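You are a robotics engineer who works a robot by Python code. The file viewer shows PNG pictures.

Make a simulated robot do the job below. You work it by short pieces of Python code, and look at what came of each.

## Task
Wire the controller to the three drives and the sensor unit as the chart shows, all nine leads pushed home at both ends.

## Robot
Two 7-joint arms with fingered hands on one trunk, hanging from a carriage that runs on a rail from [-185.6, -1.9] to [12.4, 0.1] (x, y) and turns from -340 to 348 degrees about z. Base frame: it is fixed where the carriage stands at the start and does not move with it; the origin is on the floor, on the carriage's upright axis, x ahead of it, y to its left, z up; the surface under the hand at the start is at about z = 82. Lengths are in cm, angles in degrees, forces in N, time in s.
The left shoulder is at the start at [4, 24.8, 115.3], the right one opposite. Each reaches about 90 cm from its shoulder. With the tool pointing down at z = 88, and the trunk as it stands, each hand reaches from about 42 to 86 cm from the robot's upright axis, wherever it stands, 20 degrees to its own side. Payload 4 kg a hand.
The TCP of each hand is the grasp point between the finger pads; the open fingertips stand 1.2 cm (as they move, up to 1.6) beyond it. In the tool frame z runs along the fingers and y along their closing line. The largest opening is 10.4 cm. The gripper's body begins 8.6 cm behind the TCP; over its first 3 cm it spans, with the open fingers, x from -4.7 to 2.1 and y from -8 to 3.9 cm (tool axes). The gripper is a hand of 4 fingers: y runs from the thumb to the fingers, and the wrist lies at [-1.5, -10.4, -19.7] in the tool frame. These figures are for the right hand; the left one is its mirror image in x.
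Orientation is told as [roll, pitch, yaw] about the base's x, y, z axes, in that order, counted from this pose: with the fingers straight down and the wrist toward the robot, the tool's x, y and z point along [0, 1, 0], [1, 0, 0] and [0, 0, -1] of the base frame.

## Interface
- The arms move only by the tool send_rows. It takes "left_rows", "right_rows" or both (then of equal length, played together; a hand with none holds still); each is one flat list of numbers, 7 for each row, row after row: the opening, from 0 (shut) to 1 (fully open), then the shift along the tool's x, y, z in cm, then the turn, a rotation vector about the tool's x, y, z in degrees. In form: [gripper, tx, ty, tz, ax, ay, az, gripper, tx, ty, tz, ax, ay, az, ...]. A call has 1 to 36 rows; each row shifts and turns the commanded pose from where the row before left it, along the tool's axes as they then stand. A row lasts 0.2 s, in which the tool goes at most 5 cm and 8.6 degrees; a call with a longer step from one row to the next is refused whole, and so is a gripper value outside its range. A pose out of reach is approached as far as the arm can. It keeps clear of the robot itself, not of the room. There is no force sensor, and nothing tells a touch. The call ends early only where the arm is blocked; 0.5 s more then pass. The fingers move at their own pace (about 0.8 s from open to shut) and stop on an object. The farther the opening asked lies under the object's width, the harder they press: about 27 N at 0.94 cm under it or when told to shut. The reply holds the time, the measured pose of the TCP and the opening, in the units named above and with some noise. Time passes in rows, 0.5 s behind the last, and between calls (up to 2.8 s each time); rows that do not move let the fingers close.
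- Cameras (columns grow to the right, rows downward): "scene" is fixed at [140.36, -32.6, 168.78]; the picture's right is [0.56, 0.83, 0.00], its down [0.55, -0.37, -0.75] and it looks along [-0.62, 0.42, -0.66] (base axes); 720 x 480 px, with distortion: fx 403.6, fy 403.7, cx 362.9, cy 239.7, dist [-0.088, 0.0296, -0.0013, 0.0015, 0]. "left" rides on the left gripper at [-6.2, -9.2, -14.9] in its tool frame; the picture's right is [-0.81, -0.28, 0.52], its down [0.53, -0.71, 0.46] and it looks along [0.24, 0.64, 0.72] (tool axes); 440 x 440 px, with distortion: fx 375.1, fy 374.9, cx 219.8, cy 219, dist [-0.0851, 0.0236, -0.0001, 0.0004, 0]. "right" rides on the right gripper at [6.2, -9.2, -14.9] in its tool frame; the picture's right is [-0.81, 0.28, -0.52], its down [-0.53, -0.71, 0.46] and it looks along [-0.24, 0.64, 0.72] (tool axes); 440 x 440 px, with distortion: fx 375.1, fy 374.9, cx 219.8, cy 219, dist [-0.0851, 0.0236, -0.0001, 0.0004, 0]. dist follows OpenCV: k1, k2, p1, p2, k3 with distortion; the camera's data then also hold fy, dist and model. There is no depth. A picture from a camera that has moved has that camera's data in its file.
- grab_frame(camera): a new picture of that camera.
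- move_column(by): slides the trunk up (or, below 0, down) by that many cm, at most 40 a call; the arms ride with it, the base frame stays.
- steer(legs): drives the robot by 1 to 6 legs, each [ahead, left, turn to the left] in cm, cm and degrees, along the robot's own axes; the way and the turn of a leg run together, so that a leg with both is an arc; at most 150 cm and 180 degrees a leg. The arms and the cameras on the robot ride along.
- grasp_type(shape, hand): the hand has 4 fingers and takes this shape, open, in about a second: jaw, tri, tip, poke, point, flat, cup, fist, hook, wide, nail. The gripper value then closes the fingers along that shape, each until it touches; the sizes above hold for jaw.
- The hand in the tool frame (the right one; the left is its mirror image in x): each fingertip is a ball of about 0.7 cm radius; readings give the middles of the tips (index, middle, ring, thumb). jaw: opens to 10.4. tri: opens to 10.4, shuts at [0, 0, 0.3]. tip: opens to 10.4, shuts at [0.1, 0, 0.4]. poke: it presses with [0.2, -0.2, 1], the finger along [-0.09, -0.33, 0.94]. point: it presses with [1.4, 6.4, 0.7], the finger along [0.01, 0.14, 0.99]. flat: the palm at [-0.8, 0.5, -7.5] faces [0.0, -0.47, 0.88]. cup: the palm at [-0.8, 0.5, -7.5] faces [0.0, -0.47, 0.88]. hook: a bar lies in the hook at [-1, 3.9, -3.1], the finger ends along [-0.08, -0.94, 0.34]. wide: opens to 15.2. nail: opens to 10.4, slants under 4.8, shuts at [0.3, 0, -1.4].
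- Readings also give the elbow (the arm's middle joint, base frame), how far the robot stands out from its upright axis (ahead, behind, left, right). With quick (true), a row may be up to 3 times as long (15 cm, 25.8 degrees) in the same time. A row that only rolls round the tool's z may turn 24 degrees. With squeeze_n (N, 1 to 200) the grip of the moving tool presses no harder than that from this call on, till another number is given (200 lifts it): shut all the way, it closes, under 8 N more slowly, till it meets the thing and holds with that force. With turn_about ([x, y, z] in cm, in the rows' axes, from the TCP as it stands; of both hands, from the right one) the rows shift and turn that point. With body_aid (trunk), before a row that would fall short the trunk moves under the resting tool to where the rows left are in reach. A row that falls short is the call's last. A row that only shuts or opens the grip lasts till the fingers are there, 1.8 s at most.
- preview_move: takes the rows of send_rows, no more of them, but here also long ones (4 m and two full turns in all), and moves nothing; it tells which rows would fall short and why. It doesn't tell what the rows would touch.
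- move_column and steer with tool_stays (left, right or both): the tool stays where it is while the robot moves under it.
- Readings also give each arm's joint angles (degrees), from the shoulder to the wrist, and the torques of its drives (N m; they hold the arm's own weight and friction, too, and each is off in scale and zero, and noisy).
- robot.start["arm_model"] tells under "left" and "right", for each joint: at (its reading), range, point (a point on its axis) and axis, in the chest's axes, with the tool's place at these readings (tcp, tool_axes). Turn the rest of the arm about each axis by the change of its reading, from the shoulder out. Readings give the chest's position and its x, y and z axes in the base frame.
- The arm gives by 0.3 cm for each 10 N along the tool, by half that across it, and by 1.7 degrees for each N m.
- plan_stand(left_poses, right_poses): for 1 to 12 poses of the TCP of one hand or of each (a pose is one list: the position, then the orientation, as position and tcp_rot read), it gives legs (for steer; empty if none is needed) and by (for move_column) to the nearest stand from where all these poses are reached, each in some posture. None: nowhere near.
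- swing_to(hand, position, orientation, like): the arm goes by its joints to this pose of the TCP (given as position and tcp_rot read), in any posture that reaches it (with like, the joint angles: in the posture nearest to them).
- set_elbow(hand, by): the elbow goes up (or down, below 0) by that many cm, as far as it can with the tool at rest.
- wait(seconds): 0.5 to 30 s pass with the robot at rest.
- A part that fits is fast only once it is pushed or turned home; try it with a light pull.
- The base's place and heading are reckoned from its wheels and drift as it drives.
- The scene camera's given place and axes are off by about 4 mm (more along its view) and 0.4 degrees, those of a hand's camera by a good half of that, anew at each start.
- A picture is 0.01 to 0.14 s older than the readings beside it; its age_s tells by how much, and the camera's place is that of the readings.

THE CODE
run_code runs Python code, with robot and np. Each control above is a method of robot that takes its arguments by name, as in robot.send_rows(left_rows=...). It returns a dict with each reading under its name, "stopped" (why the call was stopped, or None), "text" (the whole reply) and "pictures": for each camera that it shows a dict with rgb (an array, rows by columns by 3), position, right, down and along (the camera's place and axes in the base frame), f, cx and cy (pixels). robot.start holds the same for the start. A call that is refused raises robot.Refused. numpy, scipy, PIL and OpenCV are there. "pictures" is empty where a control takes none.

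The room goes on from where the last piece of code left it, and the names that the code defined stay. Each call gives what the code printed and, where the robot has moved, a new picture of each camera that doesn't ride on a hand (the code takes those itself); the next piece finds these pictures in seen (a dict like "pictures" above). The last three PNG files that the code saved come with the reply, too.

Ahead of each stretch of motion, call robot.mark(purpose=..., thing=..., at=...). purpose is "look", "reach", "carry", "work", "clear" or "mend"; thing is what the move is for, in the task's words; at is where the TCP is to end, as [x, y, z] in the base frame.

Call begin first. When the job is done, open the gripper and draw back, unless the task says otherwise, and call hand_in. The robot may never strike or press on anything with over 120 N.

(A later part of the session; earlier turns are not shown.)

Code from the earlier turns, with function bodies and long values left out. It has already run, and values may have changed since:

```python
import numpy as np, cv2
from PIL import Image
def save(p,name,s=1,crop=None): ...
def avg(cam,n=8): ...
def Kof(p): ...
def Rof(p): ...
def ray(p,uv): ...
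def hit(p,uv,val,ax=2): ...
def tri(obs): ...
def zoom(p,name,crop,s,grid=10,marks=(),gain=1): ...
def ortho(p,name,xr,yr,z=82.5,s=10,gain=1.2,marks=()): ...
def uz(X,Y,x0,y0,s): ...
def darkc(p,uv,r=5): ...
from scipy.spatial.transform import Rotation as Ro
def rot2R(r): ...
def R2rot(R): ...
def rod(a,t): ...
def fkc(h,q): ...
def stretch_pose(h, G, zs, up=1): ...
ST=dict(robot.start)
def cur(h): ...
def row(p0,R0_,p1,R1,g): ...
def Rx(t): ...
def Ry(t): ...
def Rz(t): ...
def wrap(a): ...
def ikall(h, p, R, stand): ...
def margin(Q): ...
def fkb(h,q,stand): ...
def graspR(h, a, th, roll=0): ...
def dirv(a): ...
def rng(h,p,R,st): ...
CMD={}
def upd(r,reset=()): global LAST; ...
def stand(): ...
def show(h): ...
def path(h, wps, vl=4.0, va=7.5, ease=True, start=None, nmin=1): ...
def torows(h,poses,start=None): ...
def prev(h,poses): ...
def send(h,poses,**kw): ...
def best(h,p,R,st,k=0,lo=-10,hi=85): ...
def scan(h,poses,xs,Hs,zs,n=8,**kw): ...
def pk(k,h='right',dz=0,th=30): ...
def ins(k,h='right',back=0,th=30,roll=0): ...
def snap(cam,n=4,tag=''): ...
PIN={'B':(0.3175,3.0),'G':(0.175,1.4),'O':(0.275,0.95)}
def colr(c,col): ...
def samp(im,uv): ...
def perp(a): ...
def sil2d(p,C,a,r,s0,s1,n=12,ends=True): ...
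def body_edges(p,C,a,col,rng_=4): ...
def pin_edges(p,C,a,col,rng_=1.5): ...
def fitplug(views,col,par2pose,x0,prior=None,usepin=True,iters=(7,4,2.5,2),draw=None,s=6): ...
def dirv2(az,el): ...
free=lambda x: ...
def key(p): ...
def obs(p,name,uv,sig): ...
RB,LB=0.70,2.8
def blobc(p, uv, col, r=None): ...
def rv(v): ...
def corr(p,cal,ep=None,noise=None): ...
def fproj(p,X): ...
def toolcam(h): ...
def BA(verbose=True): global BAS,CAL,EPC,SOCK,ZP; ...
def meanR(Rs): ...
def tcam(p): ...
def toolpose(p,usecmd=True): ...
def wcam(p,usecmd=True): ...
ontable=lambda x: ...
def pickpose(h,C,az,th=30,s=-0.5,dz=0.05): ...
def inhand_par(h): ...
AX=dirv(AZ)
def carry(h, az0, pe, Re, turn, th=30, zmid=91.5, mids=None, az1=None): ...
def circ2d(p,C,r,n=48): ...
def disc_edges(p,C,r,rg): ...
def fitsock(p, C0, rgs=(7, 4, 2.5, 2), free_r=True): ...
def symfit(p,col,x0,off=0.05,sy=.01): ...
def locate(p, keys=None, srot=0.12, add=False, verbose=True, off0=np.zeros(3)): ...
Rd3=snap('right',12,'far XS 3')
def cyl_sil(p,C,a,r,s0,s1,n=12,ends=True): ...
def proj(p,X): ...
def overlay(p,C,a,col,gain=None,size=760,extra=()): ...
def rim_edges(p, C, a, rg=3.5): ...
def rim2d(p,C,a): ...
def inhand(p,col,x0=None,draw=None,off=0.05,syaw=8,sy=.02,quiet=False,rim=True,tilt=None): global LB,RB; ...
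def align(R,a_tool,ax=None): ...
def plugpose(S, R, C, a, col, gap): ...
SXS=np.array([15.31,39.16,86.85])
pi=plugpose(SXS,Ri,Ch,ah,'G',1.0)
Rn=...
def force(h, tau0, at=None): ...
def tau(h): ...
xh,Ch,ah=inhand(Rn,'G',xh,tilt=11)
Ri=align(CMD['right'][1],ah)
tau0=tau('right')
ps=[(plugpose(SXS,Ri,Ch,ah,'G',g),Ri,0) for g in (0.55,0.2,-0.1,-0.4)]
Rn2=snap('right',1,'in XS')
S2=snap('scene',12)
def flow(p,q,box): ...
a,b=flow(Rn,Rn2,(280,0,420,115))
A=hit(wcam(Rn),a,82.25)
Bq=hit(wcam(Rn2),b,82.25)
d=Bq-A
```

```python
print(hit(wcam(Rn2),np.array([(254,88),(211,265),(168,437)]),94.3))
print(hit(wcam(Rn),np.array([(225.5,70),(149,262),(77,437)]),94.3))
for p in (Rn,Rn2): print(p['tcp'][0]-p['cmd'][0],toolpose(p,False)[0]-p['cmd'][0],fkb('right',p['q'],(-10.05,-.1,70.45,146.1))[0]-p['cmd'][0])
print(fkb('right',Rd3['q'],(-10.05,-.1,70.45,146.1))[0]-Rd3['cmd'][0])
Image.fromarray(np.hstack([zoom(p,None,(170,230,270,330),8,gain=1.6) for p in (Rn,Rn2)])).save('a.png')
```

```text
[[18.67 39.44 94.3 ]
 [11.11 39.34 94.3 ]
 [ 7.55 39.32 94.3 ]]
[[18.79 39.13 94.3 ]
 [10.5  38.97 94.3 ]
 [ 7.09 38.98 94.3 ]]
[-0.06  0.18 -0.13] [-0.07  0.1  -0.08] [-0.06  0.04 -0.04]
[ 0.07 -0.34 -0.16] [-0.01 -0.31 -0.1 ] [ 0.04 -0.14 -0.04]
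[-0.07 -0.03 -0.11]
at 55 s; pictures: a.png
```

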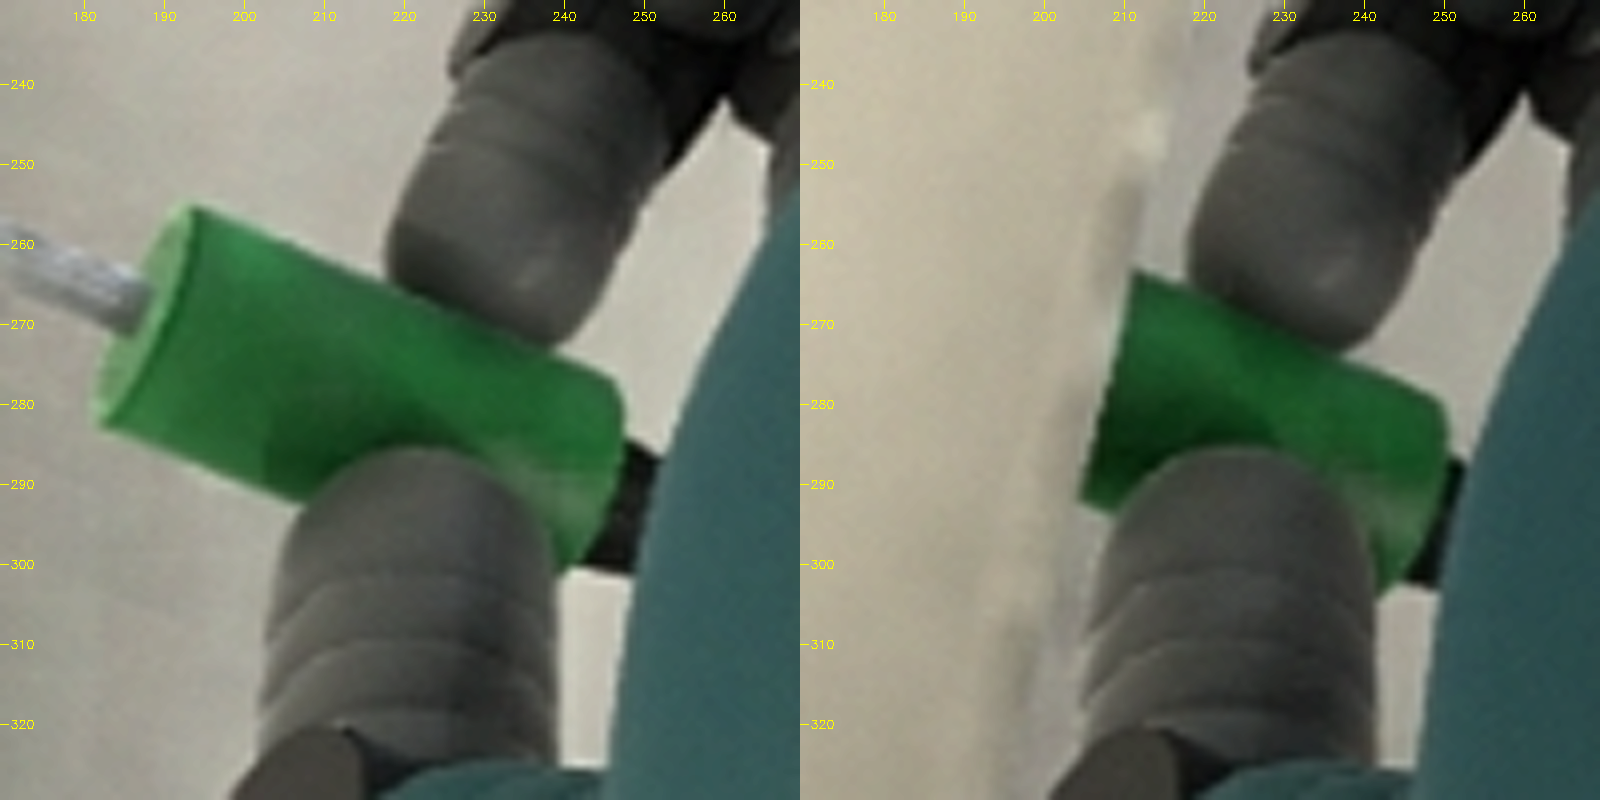

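```python
HANDPTS=np.array([[0,3,1],[0,-3,1],[-2.8,3,.5],[2.4,5,-4],[-4.7,5,-4],[2.4,-6,-4],[0,-8,-10],[2.1,3.9,-10],[-4.7,3.9,-10],[-4.7,-8,-10],[6.2,-9.2,-14.9],[7.5,-11,-17],[-1.5,-10.4,-19.7]])
def handpts(h,p,R): return p+(HANDPTS*[1 if h=='right' else -1,1,1])@R.T
def viewpose(h,target,cam,uv,roll):
    q=toolcam(h);d=ray(q,np.array(uv,float));D=np.array(target)-cam;D=D/np.linalg.norm(D)
    R=rod(D,np.radians(roll))@Ro.align_vectors([D,[0,0,1]],[d,[0,1,0]],weights=[1e4,1])[0].as_matrix()
    return np.array(cam)-R@q['position'],R
cam=np.array([-18,27,93.])
for uv in [(300,150),(340,230),(250,90)]:
    for roll in range(-180,180,30):
        p,R=viewpose('left',SXS,cam,uv,roll);H=handpts('left',p,R);m,ps_=best('left',p,R,stand(),lo=-30,hi=110)
        if m>5: print(uv,roll,p,R2rot(R),'margin',round(m),ps_,'min',H.min(0),'max',H.max(0))
show('left')
```

```text
(300, 150) -180 [ 0.56 26.56 93.52] [-177.75   56.15   20.05] margin 47 80.0 min [-21.01  18.09  84.61] max [ 3.4  28.8  96.56]
(300, 150) -150 [ 0.23 25.56 89.72] [-131.15   47.31   52.28] margin 42 90.0 min [-21.38  18.1   79.99] max [ 2.43 30.57 94.05]
(300, 150) -120 [-0.79 26.48 86.02] [-102.     28.31   65.4 ] margin 40 95.0 min [-22.94  20.86  78.3 ] max [ 1.24 33.85 94.59]
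(300, 150) -90 [-2.22 29.07 83.42] [-80.6    6.78  66.79] margin 39 100.0 min [-24.29  25.33  78.88] max [-0.14 36.79 94.83]
(300, 150) -60 [-3.67 32.65 82.61] [-59.22 -13.78  60.2 ] margin 40 100.0 min [-25.09  25.6   80.74] max [-1.42 41.18 94.7 ]
(300, 150) -30 [-4.76 36.24 83.81] [-32.39 -29.93  44.71] margin 38 25.0 min [-25.1   25.05  81.58] max [-2.24 43.33 94.24]
(300, 150) 0 [-5.2  38.89 86.69] [  2.25 -36.47  20.05] margin 41 30.0 min [-24.33  24.79  84.11] max [-2.39 43.68 97.19]
(300, 150) 30 [-4.86 39.89 90.49] [ 36.9  -29.93  -4.6 ] margin 50 75.0 min [-22.98  24.87  88.3 ] max [ -1.76  42.26 101.81]
(300, 150) 60 [-3.84 38.97 94.18] [ 63.72 -13.78 -20.1 ] margin 44 60.0 min [-21.42  25.27  92.34] max [ -0.7   40.78 103.51]
(300, 150) 90 [-2.42 36.38 96.79] [ 85.1    6.78 -26.68] margin 43 55.0 min [-20.7   23.42  92.1 ] max [  0.94  38.61 103.23]
(300, 150) 120 [-0.96 32.8  97.6 ] [106.5   28.31 -25.29] margin 47 65.0 min [-20.93  20.09  91.47] max [  2.5   34.74 102.86]
(300, 150) 150 [ 0.13 29.21 96.4 ] [135.65  47.31 -12.17] margin 52 75.0 min [-21.04  18.21  87.69] max [ 3.43 30.21 99.66]
(340, 230) -180 [ 0.28 27.03 89.67] [-179.83   69.24   20.05] margin 53 75.0 min [-20.89  18.09  82.48] max [ 2.67 28.62 93.94]
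(340, 230) -150 [-0.56 27.79 86.64] [-120.08   55.23   69.05] margin 52 80.0 min [-21.18  18.82  78.26] max [ 1.13 32.18 94.52]
(340, 230) -120 [-1.74 29.93 84.51] [-96.76  30.73  80.19] margin 49 85.0 min [-22.69  21.81  77.5 ] max [-0.31 35.85 94.82]
(340, 230) -90 [-2.93 32.87 83.86] [-81.34   4.99  79.82] margin 47 95.0 min [-24.13  25.7   79.4 ] max [-1.43 38.69 94.75]
(340, 230) -60 [-3.82 35.81 84.85] [-64.83 -19.7   72.4 ] margin 38 90.0 min [-25.1   25.13  82.15] max [-2.06 42.82 94.34]
(340, 230) -30 [-4.18 37.99 87.23] [-40.11 -40.35  54.44] margin 32 15.0 min [-25.35  24.81  84.7 ] max [-2.03 44.66 96.61]
(340, 230) 0 [-3.9  38.8  90.35] [  0.17 -49.56  20.05] margin 36 20.0 min [-24.81  24.83  87.42] max [-1.35 43.26 99.81]
(340, 230) 30 [-3.06 38.03 93.38] [ 40.44 -40.35 -14.33] margin 43 95.0 min [-23.63  25.18  90.63] max [ -0.2   40.07 104.03]
(340, 230) 60 [-1.88 35.89 95.51] [ 65.17 -19.7  -32.29] margin 46 85.0 min [-22.12  25.78  92.11] max [  1.11  38.09 104.79]
(340, 230) 90 [-0.69 32.95 96.16] [ 81.68   4.99 -39.71] margin 43 75.0 min [-20.89  22.66  92.18] max [  2.36  35.63 102.93]
(340, 230) 120 [ 0.2  30.01 95.17] [ 97.1   30.73 -40.08] margin 45 65.0 min [-21.03  18.68  90.14] max [  3.38  32.38 102.2 ]
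(340, 230) 150 [ 0.56 27.84 92.79] [120.42  55.23 -28.94] margin 52 70.0 min [-21.03  17.53  85.67] max [ 3.49 29.22 98.79]
(250, 90) -180 [ 0.13 26.82 97.05] [-179.29   44.76   20.05] margin 42 85.0 min [-21.03  18.15  87.16] max [ 3.4  29.38 99.87]
(250, 90) -150 [ 0.36 24.15 92.99] [-139.99   38.95   41.65] margin 37 95.0 min [-20.97  17.67  82.23] max [ 3.07 29.54 95.58]
(250, 90) -120 [-0.36 23.69 88.21] [-109.03   24.97   53.21] margin 33 105.0 min [-22.51  20.03  79.58] max [ 2.11 32.17 94.25]
(250, 90) -90 [-1.83 25.57 83.97] [-83.62   8.05  55.38] margin 34 25.0 min [-23.87  22.55  79.09] max [ 0.67 34.63 94.76]
(250, 90) -60 [-3.65 29.29 81.42] [-58.84  -8.16  50.11] margin 40 35.0 min [-24.6   25.68  79.22] max [-1.05 39.17 94.92]
(250, 90) -30 [-5.35 33.84 81.24] [-31.   -20.39  37.83] margin 46 40.0 min [-24.49  25.41  79.39] max [-2.58 42.02 94.69]
(250, 90) 0 [-6.46 38.01 83.48] [  0.71 -25.08  20.05] margin 52 45.0 min [-23.59  24.89  81.3 ] max [-2.95 43.34 96.92]
(250, 90) 30 [-6.69 40.68 87.53] [ 32.41 -20.39   2.27] margin 50 40.0 min [-22.13  24.7   85.69] max [ -2.57  43.41 100.25]
(250, 90) 60 [-5.97 41.14 92.32] [ 60.25  -8.16 -10.  ] margin 44 35.0 min [-20.5   24.88  91.37] max [ -1.89  42.5  101.82]
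(250, 90) 90 [-4.5  39.26 96.55] [ 85.04   8.05 -15.27] margin 43 40.0 min [-20.45  23.04  92.15] max [  0.01  41.01 103.16]
(250, 90) 120 [-2.68 35.55 99.1 ] [110.44  24.97 -13.1 ] margin 48 55.0 min [-20.73  19.72  91.99] max [  1.75  37.04 103.3 ]
(250, 90) 150 [-0.98 30.99 99.28] [141.4   38.95  -1.54] margin 50 75.0 min [-20.95  18.    89.73] max [  2.65  31.67 101.78]
left p [ -5.25  49.17 148.86] rot [0.0, -26.9, 60.4] w 4.09 q [61.8, 28.9, -29.5, 134.9, 33.3, -108.8, 43.8] elbow [-36.71, 42.42, 134.8] t 54.5
at 55 s; pictures: none, as the robot has not moved
```

```python
robot.mark(purpose='mend',thing='green lead at X DRIVE SCALE',at=plugpose(SXS,Ri,Ch,ah,'G',1.1).tolist())
send('right',[(plugpose(SXS,Ri,Ch,ah,'G',g),Ri,0) for g in (0.4,1.1)]);force('right',tau0)
pl,Rl=viewpose('left',SXS,cam+[-1,0,0],(300,150),15)
ps=path('left',[([-14,42,122],rot2R([8,-25,35]),None),(pl+[-5,-1,6],Rl,None),(pl,Rl,None)],vl=4.5)
if prev('left',ps):
    robot.mark(purpose='look',thing='X DRIVE SCALE socket and green plug',at=pl.tolist())
    send('left',ps)
    Ln=snap('left',8,'side XS');Rn3=snap('right',4,'near XS 3');save(Ln,'a.png',2)
    xh,Ch,ah=inhand(Rn3,'G',xh,draw='b.png')
    c=proj(wcam(Ln),SXS).round().astype(int);zoom(Ln,'c.png',(c[0]-30,c[1]-30,c[0]+70,c[1]+40),10,gain=1.5)
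```

```text
["right joints allow a turn about the tool's z of: [50.0, -90.0]"]
err [-0.09 -0.13  0.09] [-0.07  0.2   0.09]
right p [15.39 34.53 85.93] rot [6.7, -0.3, -4.9] w 0.66 q [5.5, 5.7, -43.9, 80.5, 152.4, 93.8, -58.2] elbow [17.5, 0.14, 113.99] t 55.5
force [ 0.13  0.59 -0.62] dtau [ 0.38 -0.32 -0.02 -0.17  0.03  0.15 -0.06]
preview: 16 left hand would fall short: row 2, 3, 4, 5, 6, 7, 8, 9, 10, 11, 12, 13, 14 (row 2: joint 4 at its end (1 is at the shoulder); short by 0.5 cm and 0.0 degrees; another posture of the arm reaches the last pose; with body_aid the robot looks for a place from which the rows are in reach)
at 55 s; pictures: scene
```

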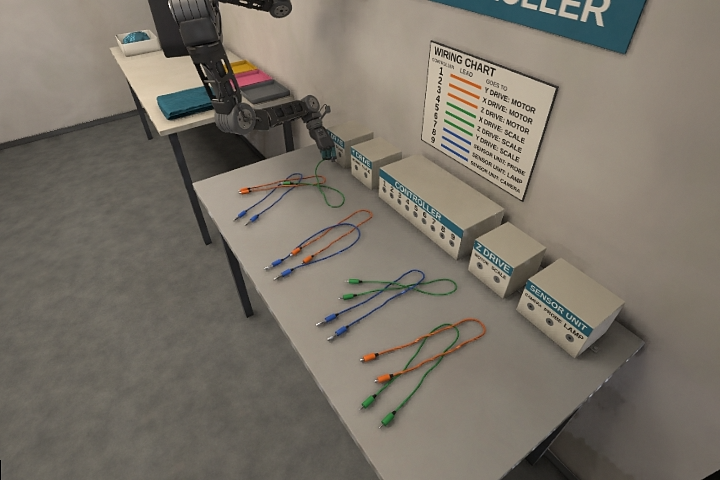

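```python
ps=path('left',[([-2.5,50.5,132],rot2R([0,-25,50]),None),([-7,48,112],rot2R([10,-28,30]),None),(pl+[-3,1,6],Rl,None),(pl,Rl,None)],vl=4.5)
print([np.round(handpts('left',p,R).max(0)).tolist() for p,R,g in ps[::2]])
if prev('left',ps):
    robot.mark(purpose='look',thing='X DRIVE SCALE socket and green plug',at=pl.tolist())
    send('left',ps)
    Ln=snap('left',8,'side XS');Rn3=snap('right',4,'near XS 3');save(Ln,'a.png',2)
    xh,Ch,ah=inhand(Rn3,'G',xh,draw='b.png')
    c=proj(wcam(Ln),SXS).round().astype(int);zoom(Ln,'c.png',(c[0]-30,c[1]-30,c[0]+70,c[1]+40),10,gain=1.5)
```

```text
[[-1.0, 54.0, 160.0], [1.0, 55.0, 152.0], [1.0, 56.0, 143.0], [-1.0, 55.0, 135.0], [-3.0, 53.0, 126.0], [-4.0, 50.0, 117.0], [-6.0, 45.0, 109.0], [-4.0, 43.0, 102.0]]
preview: 16 every row is in reach
["left joints allow a turn about the tool's z of: [240.0, -60.0]"]
err [ 0.35 -0.08  0.  ] [ 0.24  0.03 -0.04]
left p [-5.64 39.43 88.61] rot [20.7, -35.0, 6.1] w 4.09 q [-10.6, 32.8, -38.8, 89.0, -17.7, 17.2, 16.1] elbow [-47.95, 14.52, 118.08] t 59.2
inhand [ 0.52 -0.13 -0.75 12.6   1.6  -0.22  2.14] face 2.7 sd 1.5 n 40 rim False mad 0.14 tip [ 3.26 -0.06 -0.14] | tips [ 0.36  1.   -1.31  0.33 -1.38 -1.52] sep 2.38
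at 59 s; pictures: scene, a.png, b.png, c.png
```

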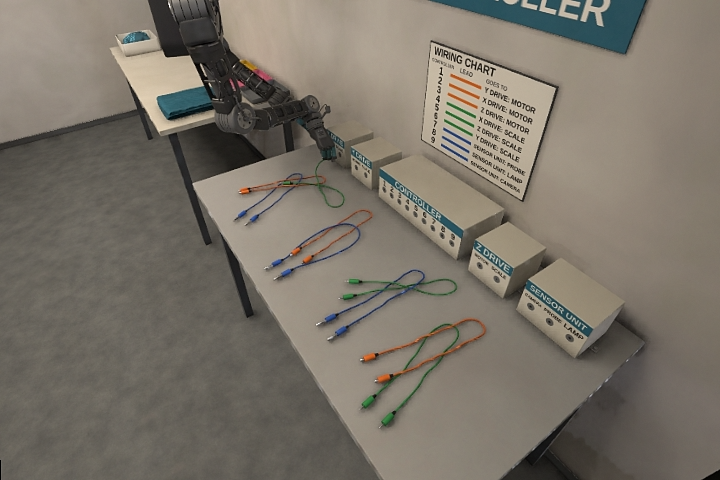

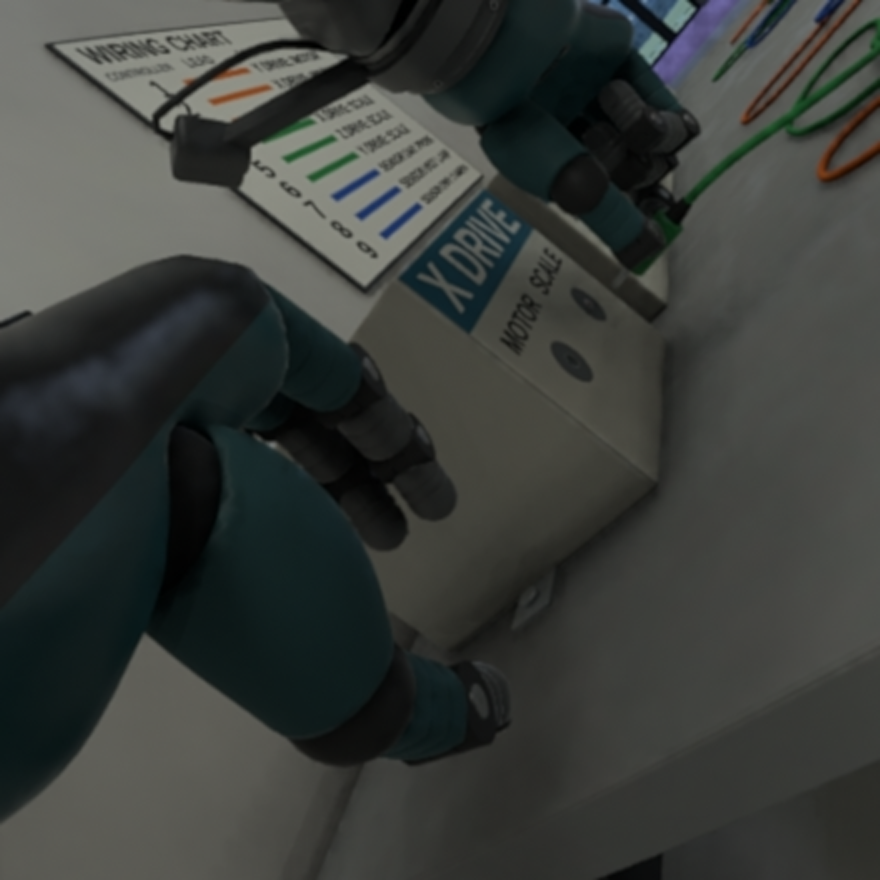

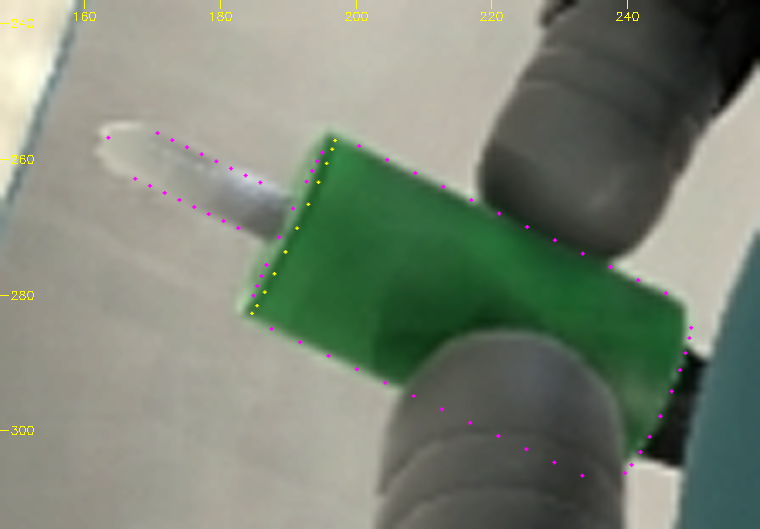

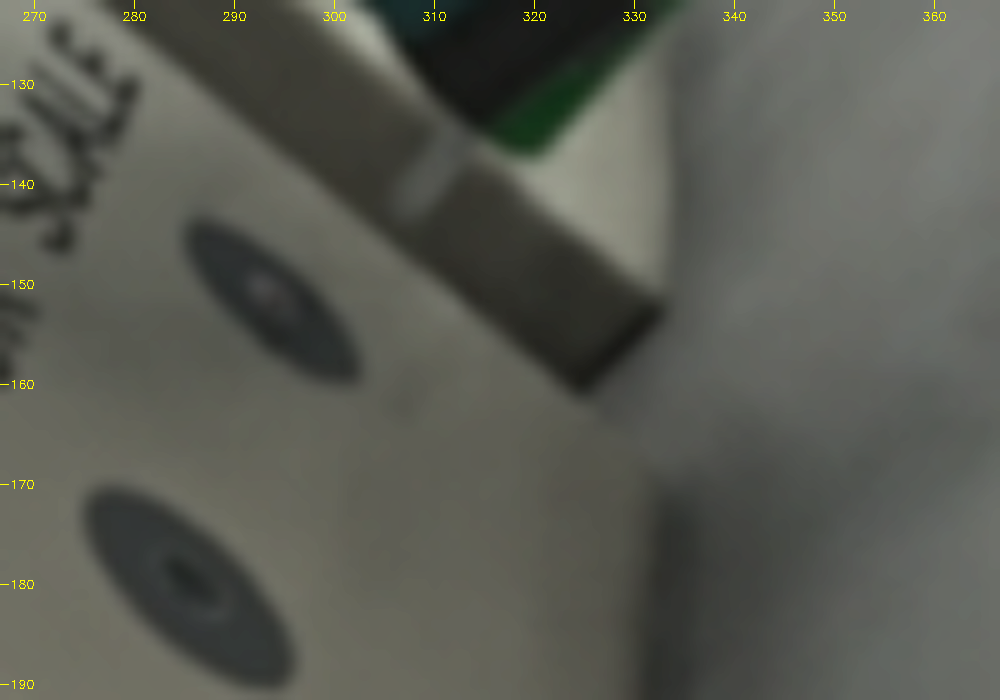

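```python
SL,oL=locate(Ln,['XM','XS'],srot=.2)
wl=wcam(Ln);wl['position']=wl['position']-(SL['XS']-SXS)
for p in (Rn3,): print(p['tcp'][0]-p['cmd'][0],toolpose(p,False)[0]-p['cmd'][0],fkb('right',p['q'],(-10.05,-.1,70.45,146.1))[0]-p['cmd'][0])
wr=wcam(Rn3);print('edge',hit(wr,np.array([(147.8,272),(157.5,242)]),94.3))
X,e=tri([(wl,np.array([305.9,143.7])),(wr,np.array([162.3,256.2]))]);print('tip-socket',X-SXS,e)
t,R=toolpose(Rn3);print('tip in tool',R.T@(X-t))
def par(x): return x[:3],dirv2(x[3],x[4])
C0=t+R@Ch;a0=R@ah
x,C,a,info=fitplug([wr,wl],'G',par,np.r_[C0,np.degrees(np.arctan2(a0[1],a0[0])),np.degrees(np.arcsin(a0[2]))],draw='a.png',usepin=False);print(x,info,'tip',C+2.8*a-SXS,'tool C',R.T@(C-t),'a',R.T@a)
for tl in (4,6,8): inhand(Rn3,'G',xh,tilt=tl)
zoom(Ln,'b.png',(295,90,355,160),14,gain=2.2)
```

```text
locate {'XM': (1.091, 48), 'XS': (1.085, 48)} off [0.09 0.13 0.31] +- [0.13 0.11 0.11] rot [-0.01  0.06  0.04] cost 0.8
[-0.08 -0.1   0.08] [-0.07 -0.09  0.03] [ 0.04 -0.   -0.04]
edge [[10.36 39.1  94.3 ]
 [11.13 39.14 94.3 ]]
tip-socket [ 0.32 -1.27 -0.37] [array([ 0. , -0.1]), array([-0.2,  0. ])]
tip in tool [ 3.29 -0.13 -0.25]
[15.33 35.03 86.7  86.42 -1.58] n 60 mad 0.37 mean -0.05 tip [ 0.2  -1.33 -0.23] tool C [ 0.46 -0.18 -0.8 ] a [ 0.99 -0.02  0.14]
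inhand [ 0.53 -0.14 -0.76 11.62  0.81 -0.32  1.9 ] face 3.9 sd 0.2 n 51 rim True mad 0.16 tip [ 3.27 -0.1  -0.2 ] | tips [ 0.36  1.   -1.31  0.33 -1.38 -1.52] sep 2.38
inhand [ 0.53 -0.14 -0.77 10.02 -0.22 -0.48  1.22] face 5.8 sd 0.2 n 52 rim True mad 0.23 tip [ 3.29 -0.15 -0.28] | tips [ 0.36  1.   -1.31  0.33 -1.38 -1.52] sep 2.38
inhand [ 0.56 -0.14 -0.78  8.23 -1.29 -0.54  0.72] face 7.8 sd 0.2 n 54 rim True mad 0.21 tip [ 3.33 -0.21 -0.38] | tips [ 0.36  1.   -1.31  0.33 -1.38 -1.52] sep 2.38
at 59 s; pictures: a.png, b.png
```

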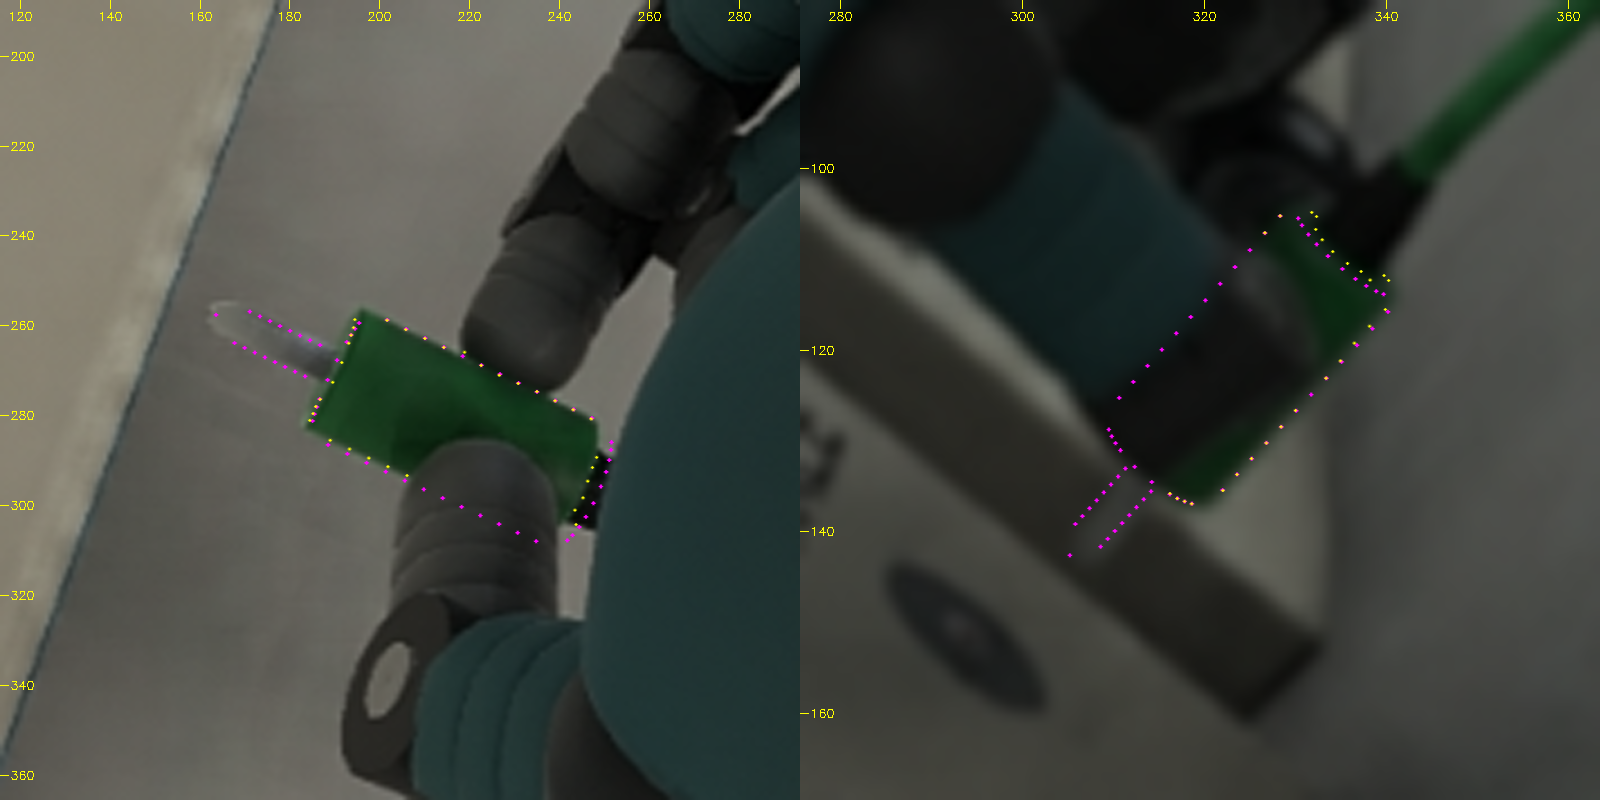

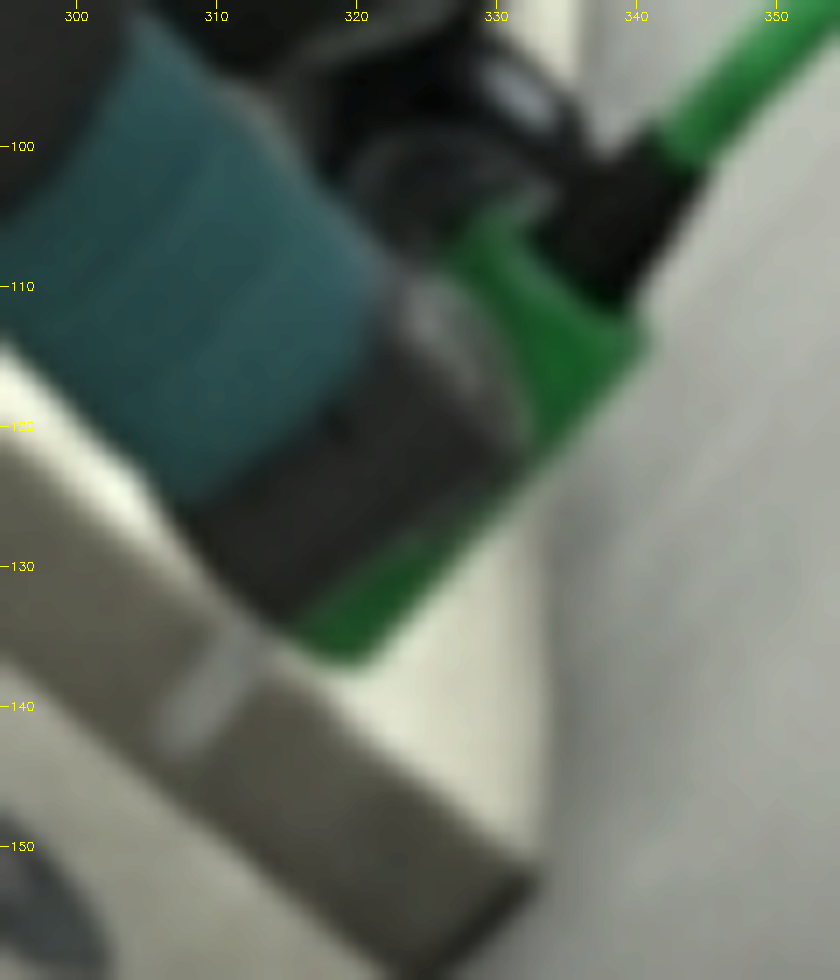

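```python
xh,Ch,ah=inhand(Rn3,'G',xh,tilt=5.3,off=0.10)
Ri=align(CMD['right'][1],ah)
send('right',[(plugpose(SXS,Ri,Ch,ah,'G',g),Ri,0) for g in (0.9,0.4)]);tau0=tau('right')
Ln2=snap('left',6,'side XS');Rn4=snap('right',1,'near XS 4')
wl2=dict(wl);wl2['rgb']=Ln2['rgb']
zoom(Ln2,'a.png',(275,110,345,170),14,gain=2.2,marks=proj(wl2,[SXS-g*AX for g in (0,.4,1,2,3,4)]))
zoom(Rn4,'b.png',(150,235,270,320),7,gain=1.6,marks=proj(wcam(Rn4),[SXS-g*AX for g in (0,.4,1,2,3,4)]))
```

```text
inhand [ 0.5  -0.09 -0.69 10.63  0.15 -0.43  0.99] face 5.1 sd 0.2 n 51 rim True mad 0.18 tip [ 3.25 -0.08 -0.17] | tips [ 0.36  1.   -1.31  0.33 -1.38 -1.52] sep 2.38
["right joints allow a turn about the tool's z of: [50.0, -350.0]"]
err [-0.05  0.01 -0.12] [-0.03  0.01 -0.2 ]
right p [15.39 35.61 85.96] rot [10.6, -0.3, 0.5] w 0.65 q [4.8, 8.0, -45.6, 82.4, 151.3, 88.5, -58.8] elbow [18.31, -0.99, 114.3] t 60.1
at 60 s; pictures: scene, a.png, b.png
```

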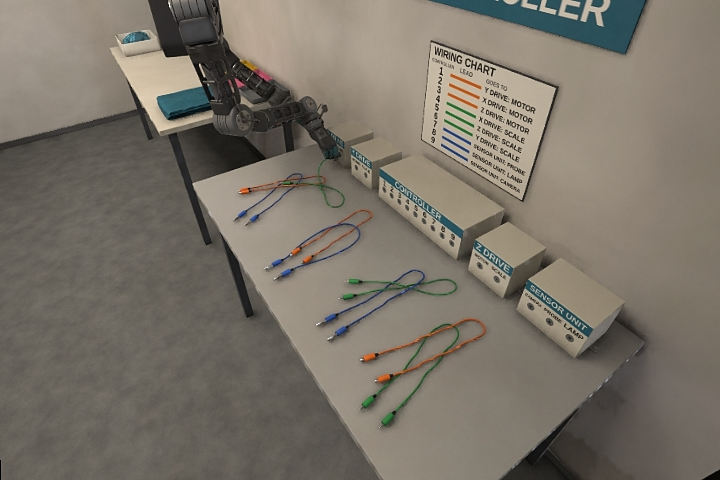

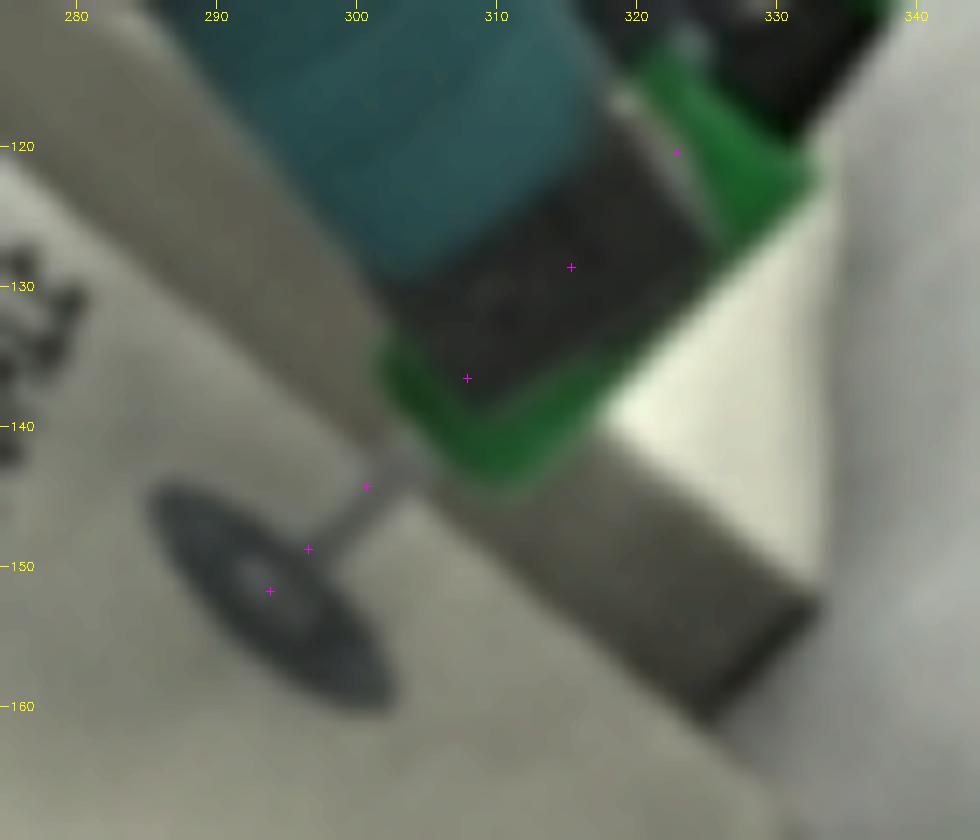

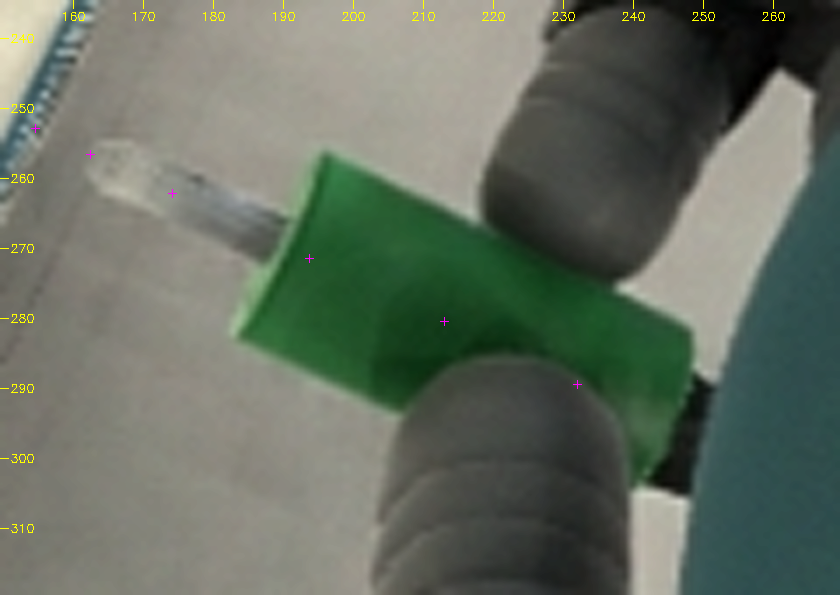

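```python
dS=np.array([-0.05,0,0.09])
robot.mark(purpose='work',thing='green lead into X DRIVE SCALE',at=plugpose(SXS,Ri,Ch,ah,'G',-1.4).tolist())
send('right',[(plugpose(SXS+dS,Ri,Ch,ah,'G',g),Ri,0) for g in (0.15,-0.15,-0.5)]);force('right',tau0);print(ST['right_fingertips'])
Ln2=snap('left',3,'side XS');wl2['rgb']=Ln2['rgb']
zoom(Ln2,'a.png',(275,110,345,170),10,gain=2.2,marks=proj(wl2,[SXS-g*AX for g in (0,.4,1,2,3,4)]))
```

```text
["right joints allow a turn about the tool's z of: [50.0, -340.0]"]
err [ 0.08 -0.03 -0.08] [-0.03  0.01 -0.2 ]
right p [15.46 36.47 86.09] rot [10.6, -0.3, 0.5] w 0.65 q [5.8, 7.2, -45.3, 81.0, 151.4, 88.3, -59.1] elbow [18.07, 0.03, 114.28] t 61.2
force [ 0.17 -3.11  0.65] dtau [ 1.19 -0.12  0.23  0.9  -0.16 -0.66  0.09]
[[0.36, 1.0, -1.31], [-0.93, -0.16, -5.75], [-2.46, -0.35, -6.69], [0.24, -1.41, -1.47]]
at 61 s; pictures: scene, a.png
```

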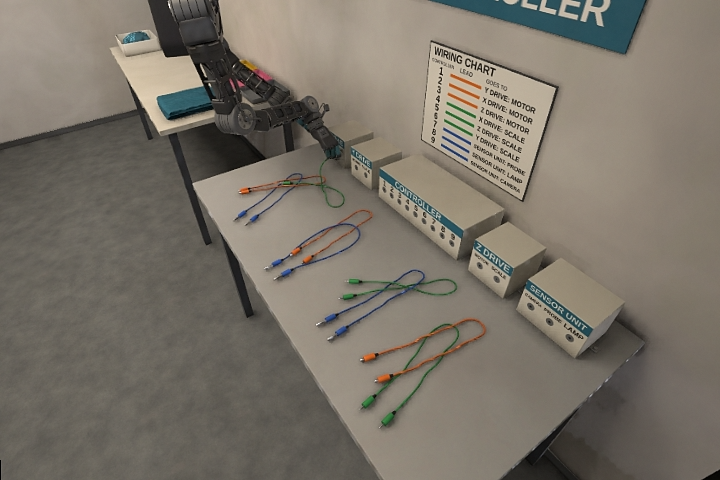

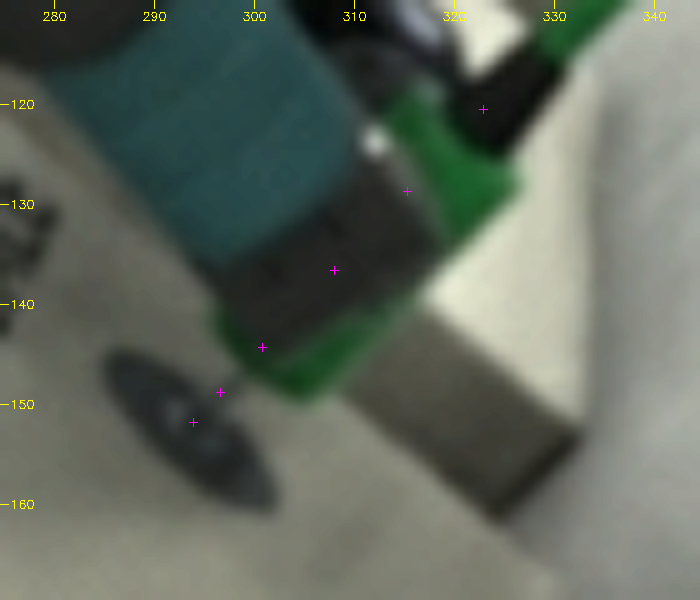

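```python
send('right',[(plugpose(SXS+dS,Ri,Ch,ah,'G',g),Ri,0) for g in (-0.9,-1.3,-1.6)]);force('right',tau0);print(ST['right_fingertips'])
Ln2=snap('left',3,'side XS');wl2['rgb']=Ln2['rgb']
zoom(Ln2,'a.png',(275,110,345,170),10,gain=2.2,marks=proj(wl2,[SXS-g*AX for g in (0,.4,1,2,3,4)]))
```

```text
["right joints allow a turn about the tool's z of: [50.0, -330.0]"]
err [ 0.08 -0.5  -0.16] [-0.23  0.01 -0.1 ]
right p [15.45 37.1  86.01] rot [10.4, -0.3, 0.6] w 0.72 q [6.9, 6.2, -45.0, 79.4, 151.5, 88.0, -59.5] elbow [18.05, 0.52, 114.27] t 62.1
force [ 0.63 -8.07 -0.3 ] dtau [ 4.85 -2.09  0.57  2.19 -0.63 -1.61  0.25]
[[0.36, 1.0, -1.31], [-0.93, -0.16, -5.75], [-2.46, -0.35, -6.69], [0.08, -1.3, -1.49]]
at 62 s; pictures: scene, a.png
```

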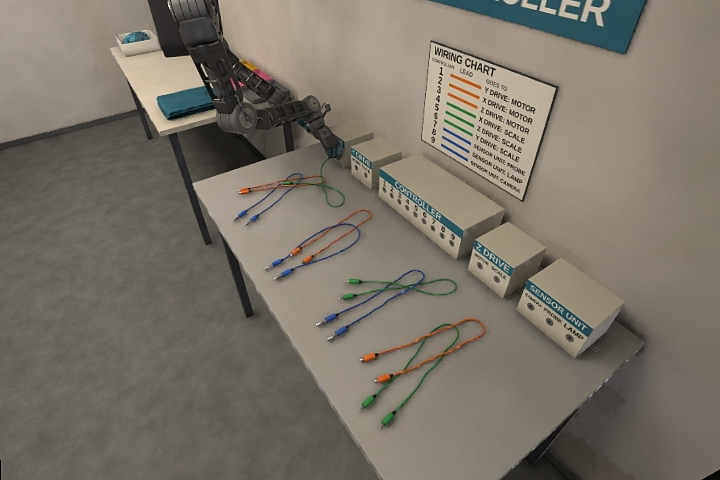

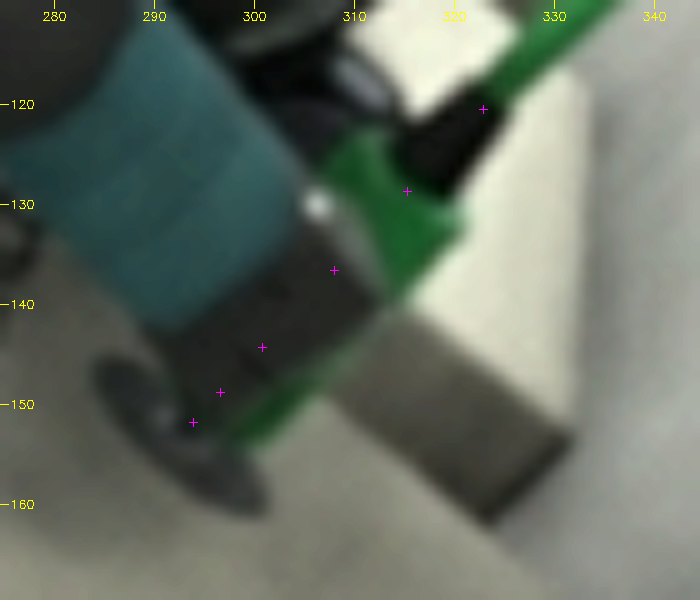

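```python
send('right',[(plugpose(SXS+dS,Ri,Ch,ah,'G',g),Ri,0) for g in (-1.85,-2.1,-2.3)],squeeze_n=18);force('right',tau0);print(ST['right_fingertips'])
Ln2=snap('left',3,'side XS');wl2['rgb']=Ln2['rgb']
zoom(Ln2,'a.png',(275,110,345,170),10,gain=2.2,marks=proj(wl2,[SXS-g*AX for g in (0,.4,1,2,2.8,3.8)]))
```

```text
["right joints allow a turn about the tool's z of: [40.0, -330.0]"]
err [ 0.06 -0.61 -0.16] [-0.23  0.01 -0.1 ]
right p [15.42 37.69 86.01] rot [10.4, -0.3, 0.6] w 0.72 q [7.9, 5.4, -44.9, 77.8, 151.5, 87.6, -59.6] elbow [17.68, 1.47, 114.14] t 63.1
force [ 0.21 -8.84  0.6 ] dtau [ 5.67 -2.4   0.78  1.66 -0.65 -1.68  0.18]
[[0.36, 1.0, -1.31], [-0.93, -0.16, -5.75], [-2.46, -0.35, -6.69], [0.08, -1.3, -1.49]]
at 63 s; pictures: scene, a.png
```

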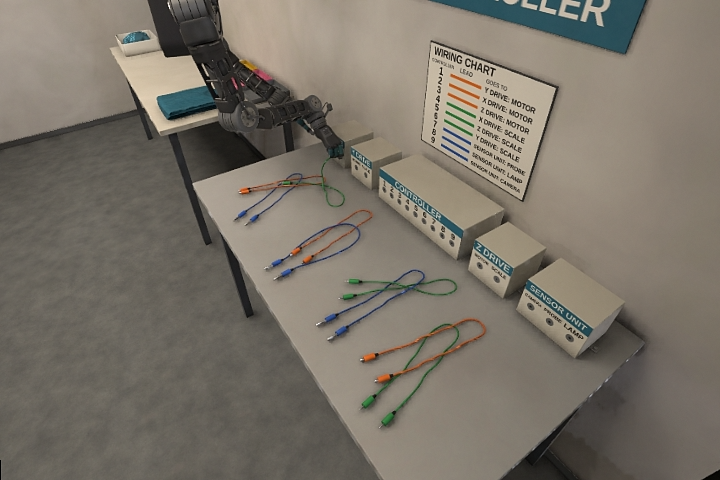

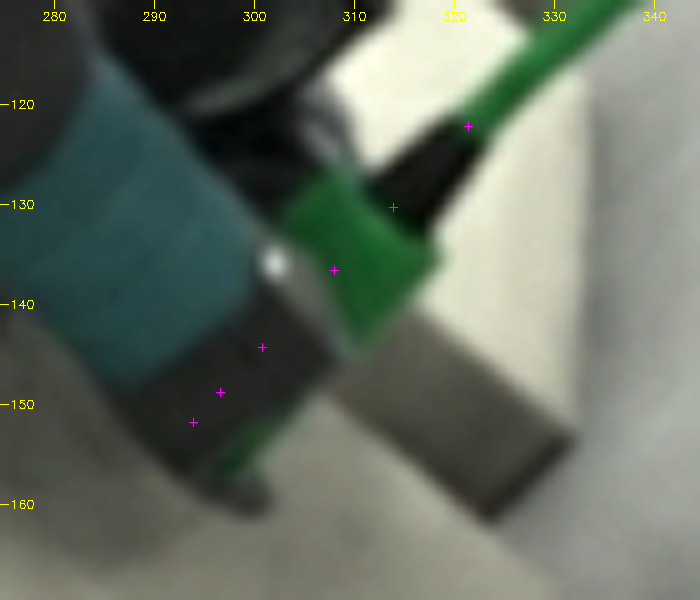

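```python
mk=proj(wl2,[SXS-g*AX for g in (0,2.8,3.8)]);ims=[]
def side():
    p=snap('left',3,'side XS');ims.append(zoom(p,None,(280,115,340,170),9,gain=2.2,marks=mk))
side()
send('right',[(plugpose(SXS+dS,Ri,Ch,ah,'G',g),Ri,0) for g in (-2.6,)]);force('right',tau0);print(ST['right_fingertips']);side()
send('right',[(plugpose(SXS+dS,Ri,Ch,ah,'G',g),Ri,0) for g in (-2.0,-1.5,-1.15)]);force('right',tau0);print(ST['right_fingertips']);side()
Image.fromarray(np.hstack(ims)).save('a.png')
```

```text
["right joints allow a turn about the tool's z of: [40.0, -320.0]"]
err [-0.04 -0.74 -0.32] [-0.43 -0.09 -0.2 ]
right p [15.32 37.86 85.85] rot [10.2, -0.4, 0.5] w 0.72 q [8.1, 5.2, -44.8, 77.4, 151.5, 87.6, -59.6] elbow [17.86, 1.62, 114.47] t 63.5
force [  1.08 -10.08  -0.22] dtau [ 6.32 -2.76  0.75  2.77 -0.65 -2.03  0.27]
[[0.36, 1.0, -1.31], [-0.93, -0.16, -5.75], [-2.46, -0.35, -6.69], [0.14, -1.22, -1.65]]
["right joints allow a turn about the tool's z of: [50.0, -340.0]"]
err [-0.22  0.34 -0.04] [0.17 0.01 0.  ]
right p [15.15 37.49 86.13] rot [10.8, -0.3, 0.7] w 0.65 q [7.4, 6.7, -45.8, 79.6, 152.1, 88.2, -59.0] elbow [18.42, 0.86, 114.08] t 64.4
force [ 0.35  4.33 -4.38] dtau [-0.63  0.23  0.33  0.72  0.08  0.84 -0.07]
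[[0.41, 0.98, -1.31], [-0.93, -0.16, -5.75], [-2.46, -0.35, -6.69], [0.41, -1.3, -1.47]]
at 65 s; pictures: scene, a.png
```

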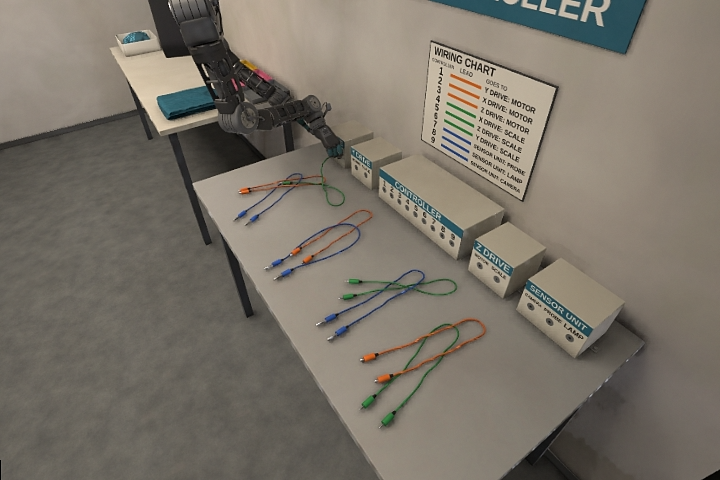

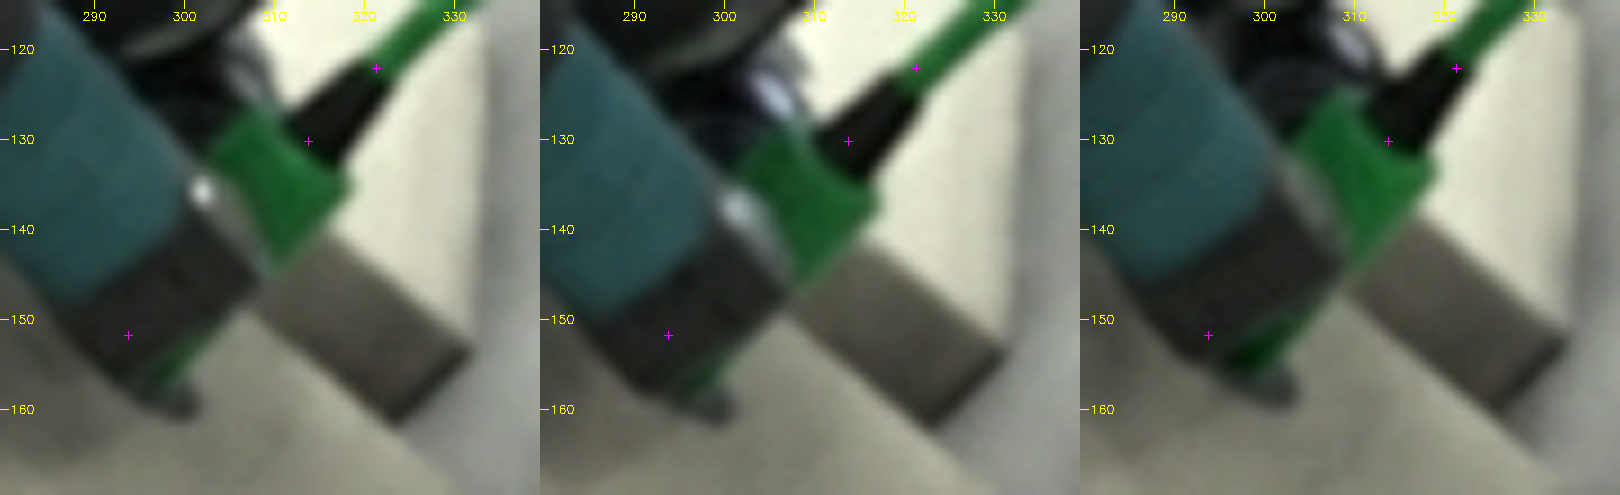

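```python
pr_=plugpose(SXS+dS,Ri,Ch,ah,'G',-1.5)
robot.mark(purpose='clear',thing='green lead at X DRIVE SCALE',at=(pr_+[0,-8,5]).tolist())
send('right',[(pr_,Ri,0.0),(pr_,Ri,0.27)])
Rb_=graspR('right',AX,20)
send('right',path('right',[(pr_+[0,-0.8,2.5],Ri,0.27),(pr_+[0,-7,4.5],Rb_,0.27)],vl=3))
Ln3=snap('left',10,'XS done');Rr=snap('right',4,'XS done')
SL,oL=locate(Ln3,['XM'],srot=.2);wl3=wcam(Ln3);wl3['position']=wl3['position']-(SL['XS']-SXS)
zoom(Ln3,'a.png',(275,110,345,170),12,gain=2.2,marks=proj(wl3,[SXS-g*AX for g in (0,2.8,3.8)]));save(Rr,'b.png',2)
S2=snap('scene',8);zoom(S2,'c.png',(230,125,380,240),7)
```

```text
["right joints allow a turn about the tool's z of: [50.0, -330.0]"]
err [-0.02  0.12 -0.04] [ 0.07  0.01 -0.1 ]
right p [15.35 37.62 86.13] rot [10.7, -0.3, 0.6] w 2.86 q [7.7, 6.3, -45.7, 79.3, 152.1, 88.4, -59.1] elbow [17.86, 0.99, 113.95] t 66.0
["right joints allow a turn about the tool's z of: [70.0, -360.0]"]
err [-0.14  0.02 -0.1 ] [0.   0.   0.25]
right p [15.23 30.52 90.57] rot [20.0, 0.0, 0.8] w 2.87 q [-7.9, 15.8, -44.6, 102.5, 144.1, 87.7, -54.9] elbow [20.24, -8.94, 114.37] t 67.4
locate {'XM': (1.087, 48)} off [0.02 0.13 0.26] +- [0.15 0.12 0.11] rot [-0.01  0.02 -0.01] cost 0.2
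at 67 s; pictures: scene, a.png, b.png, c.png
```

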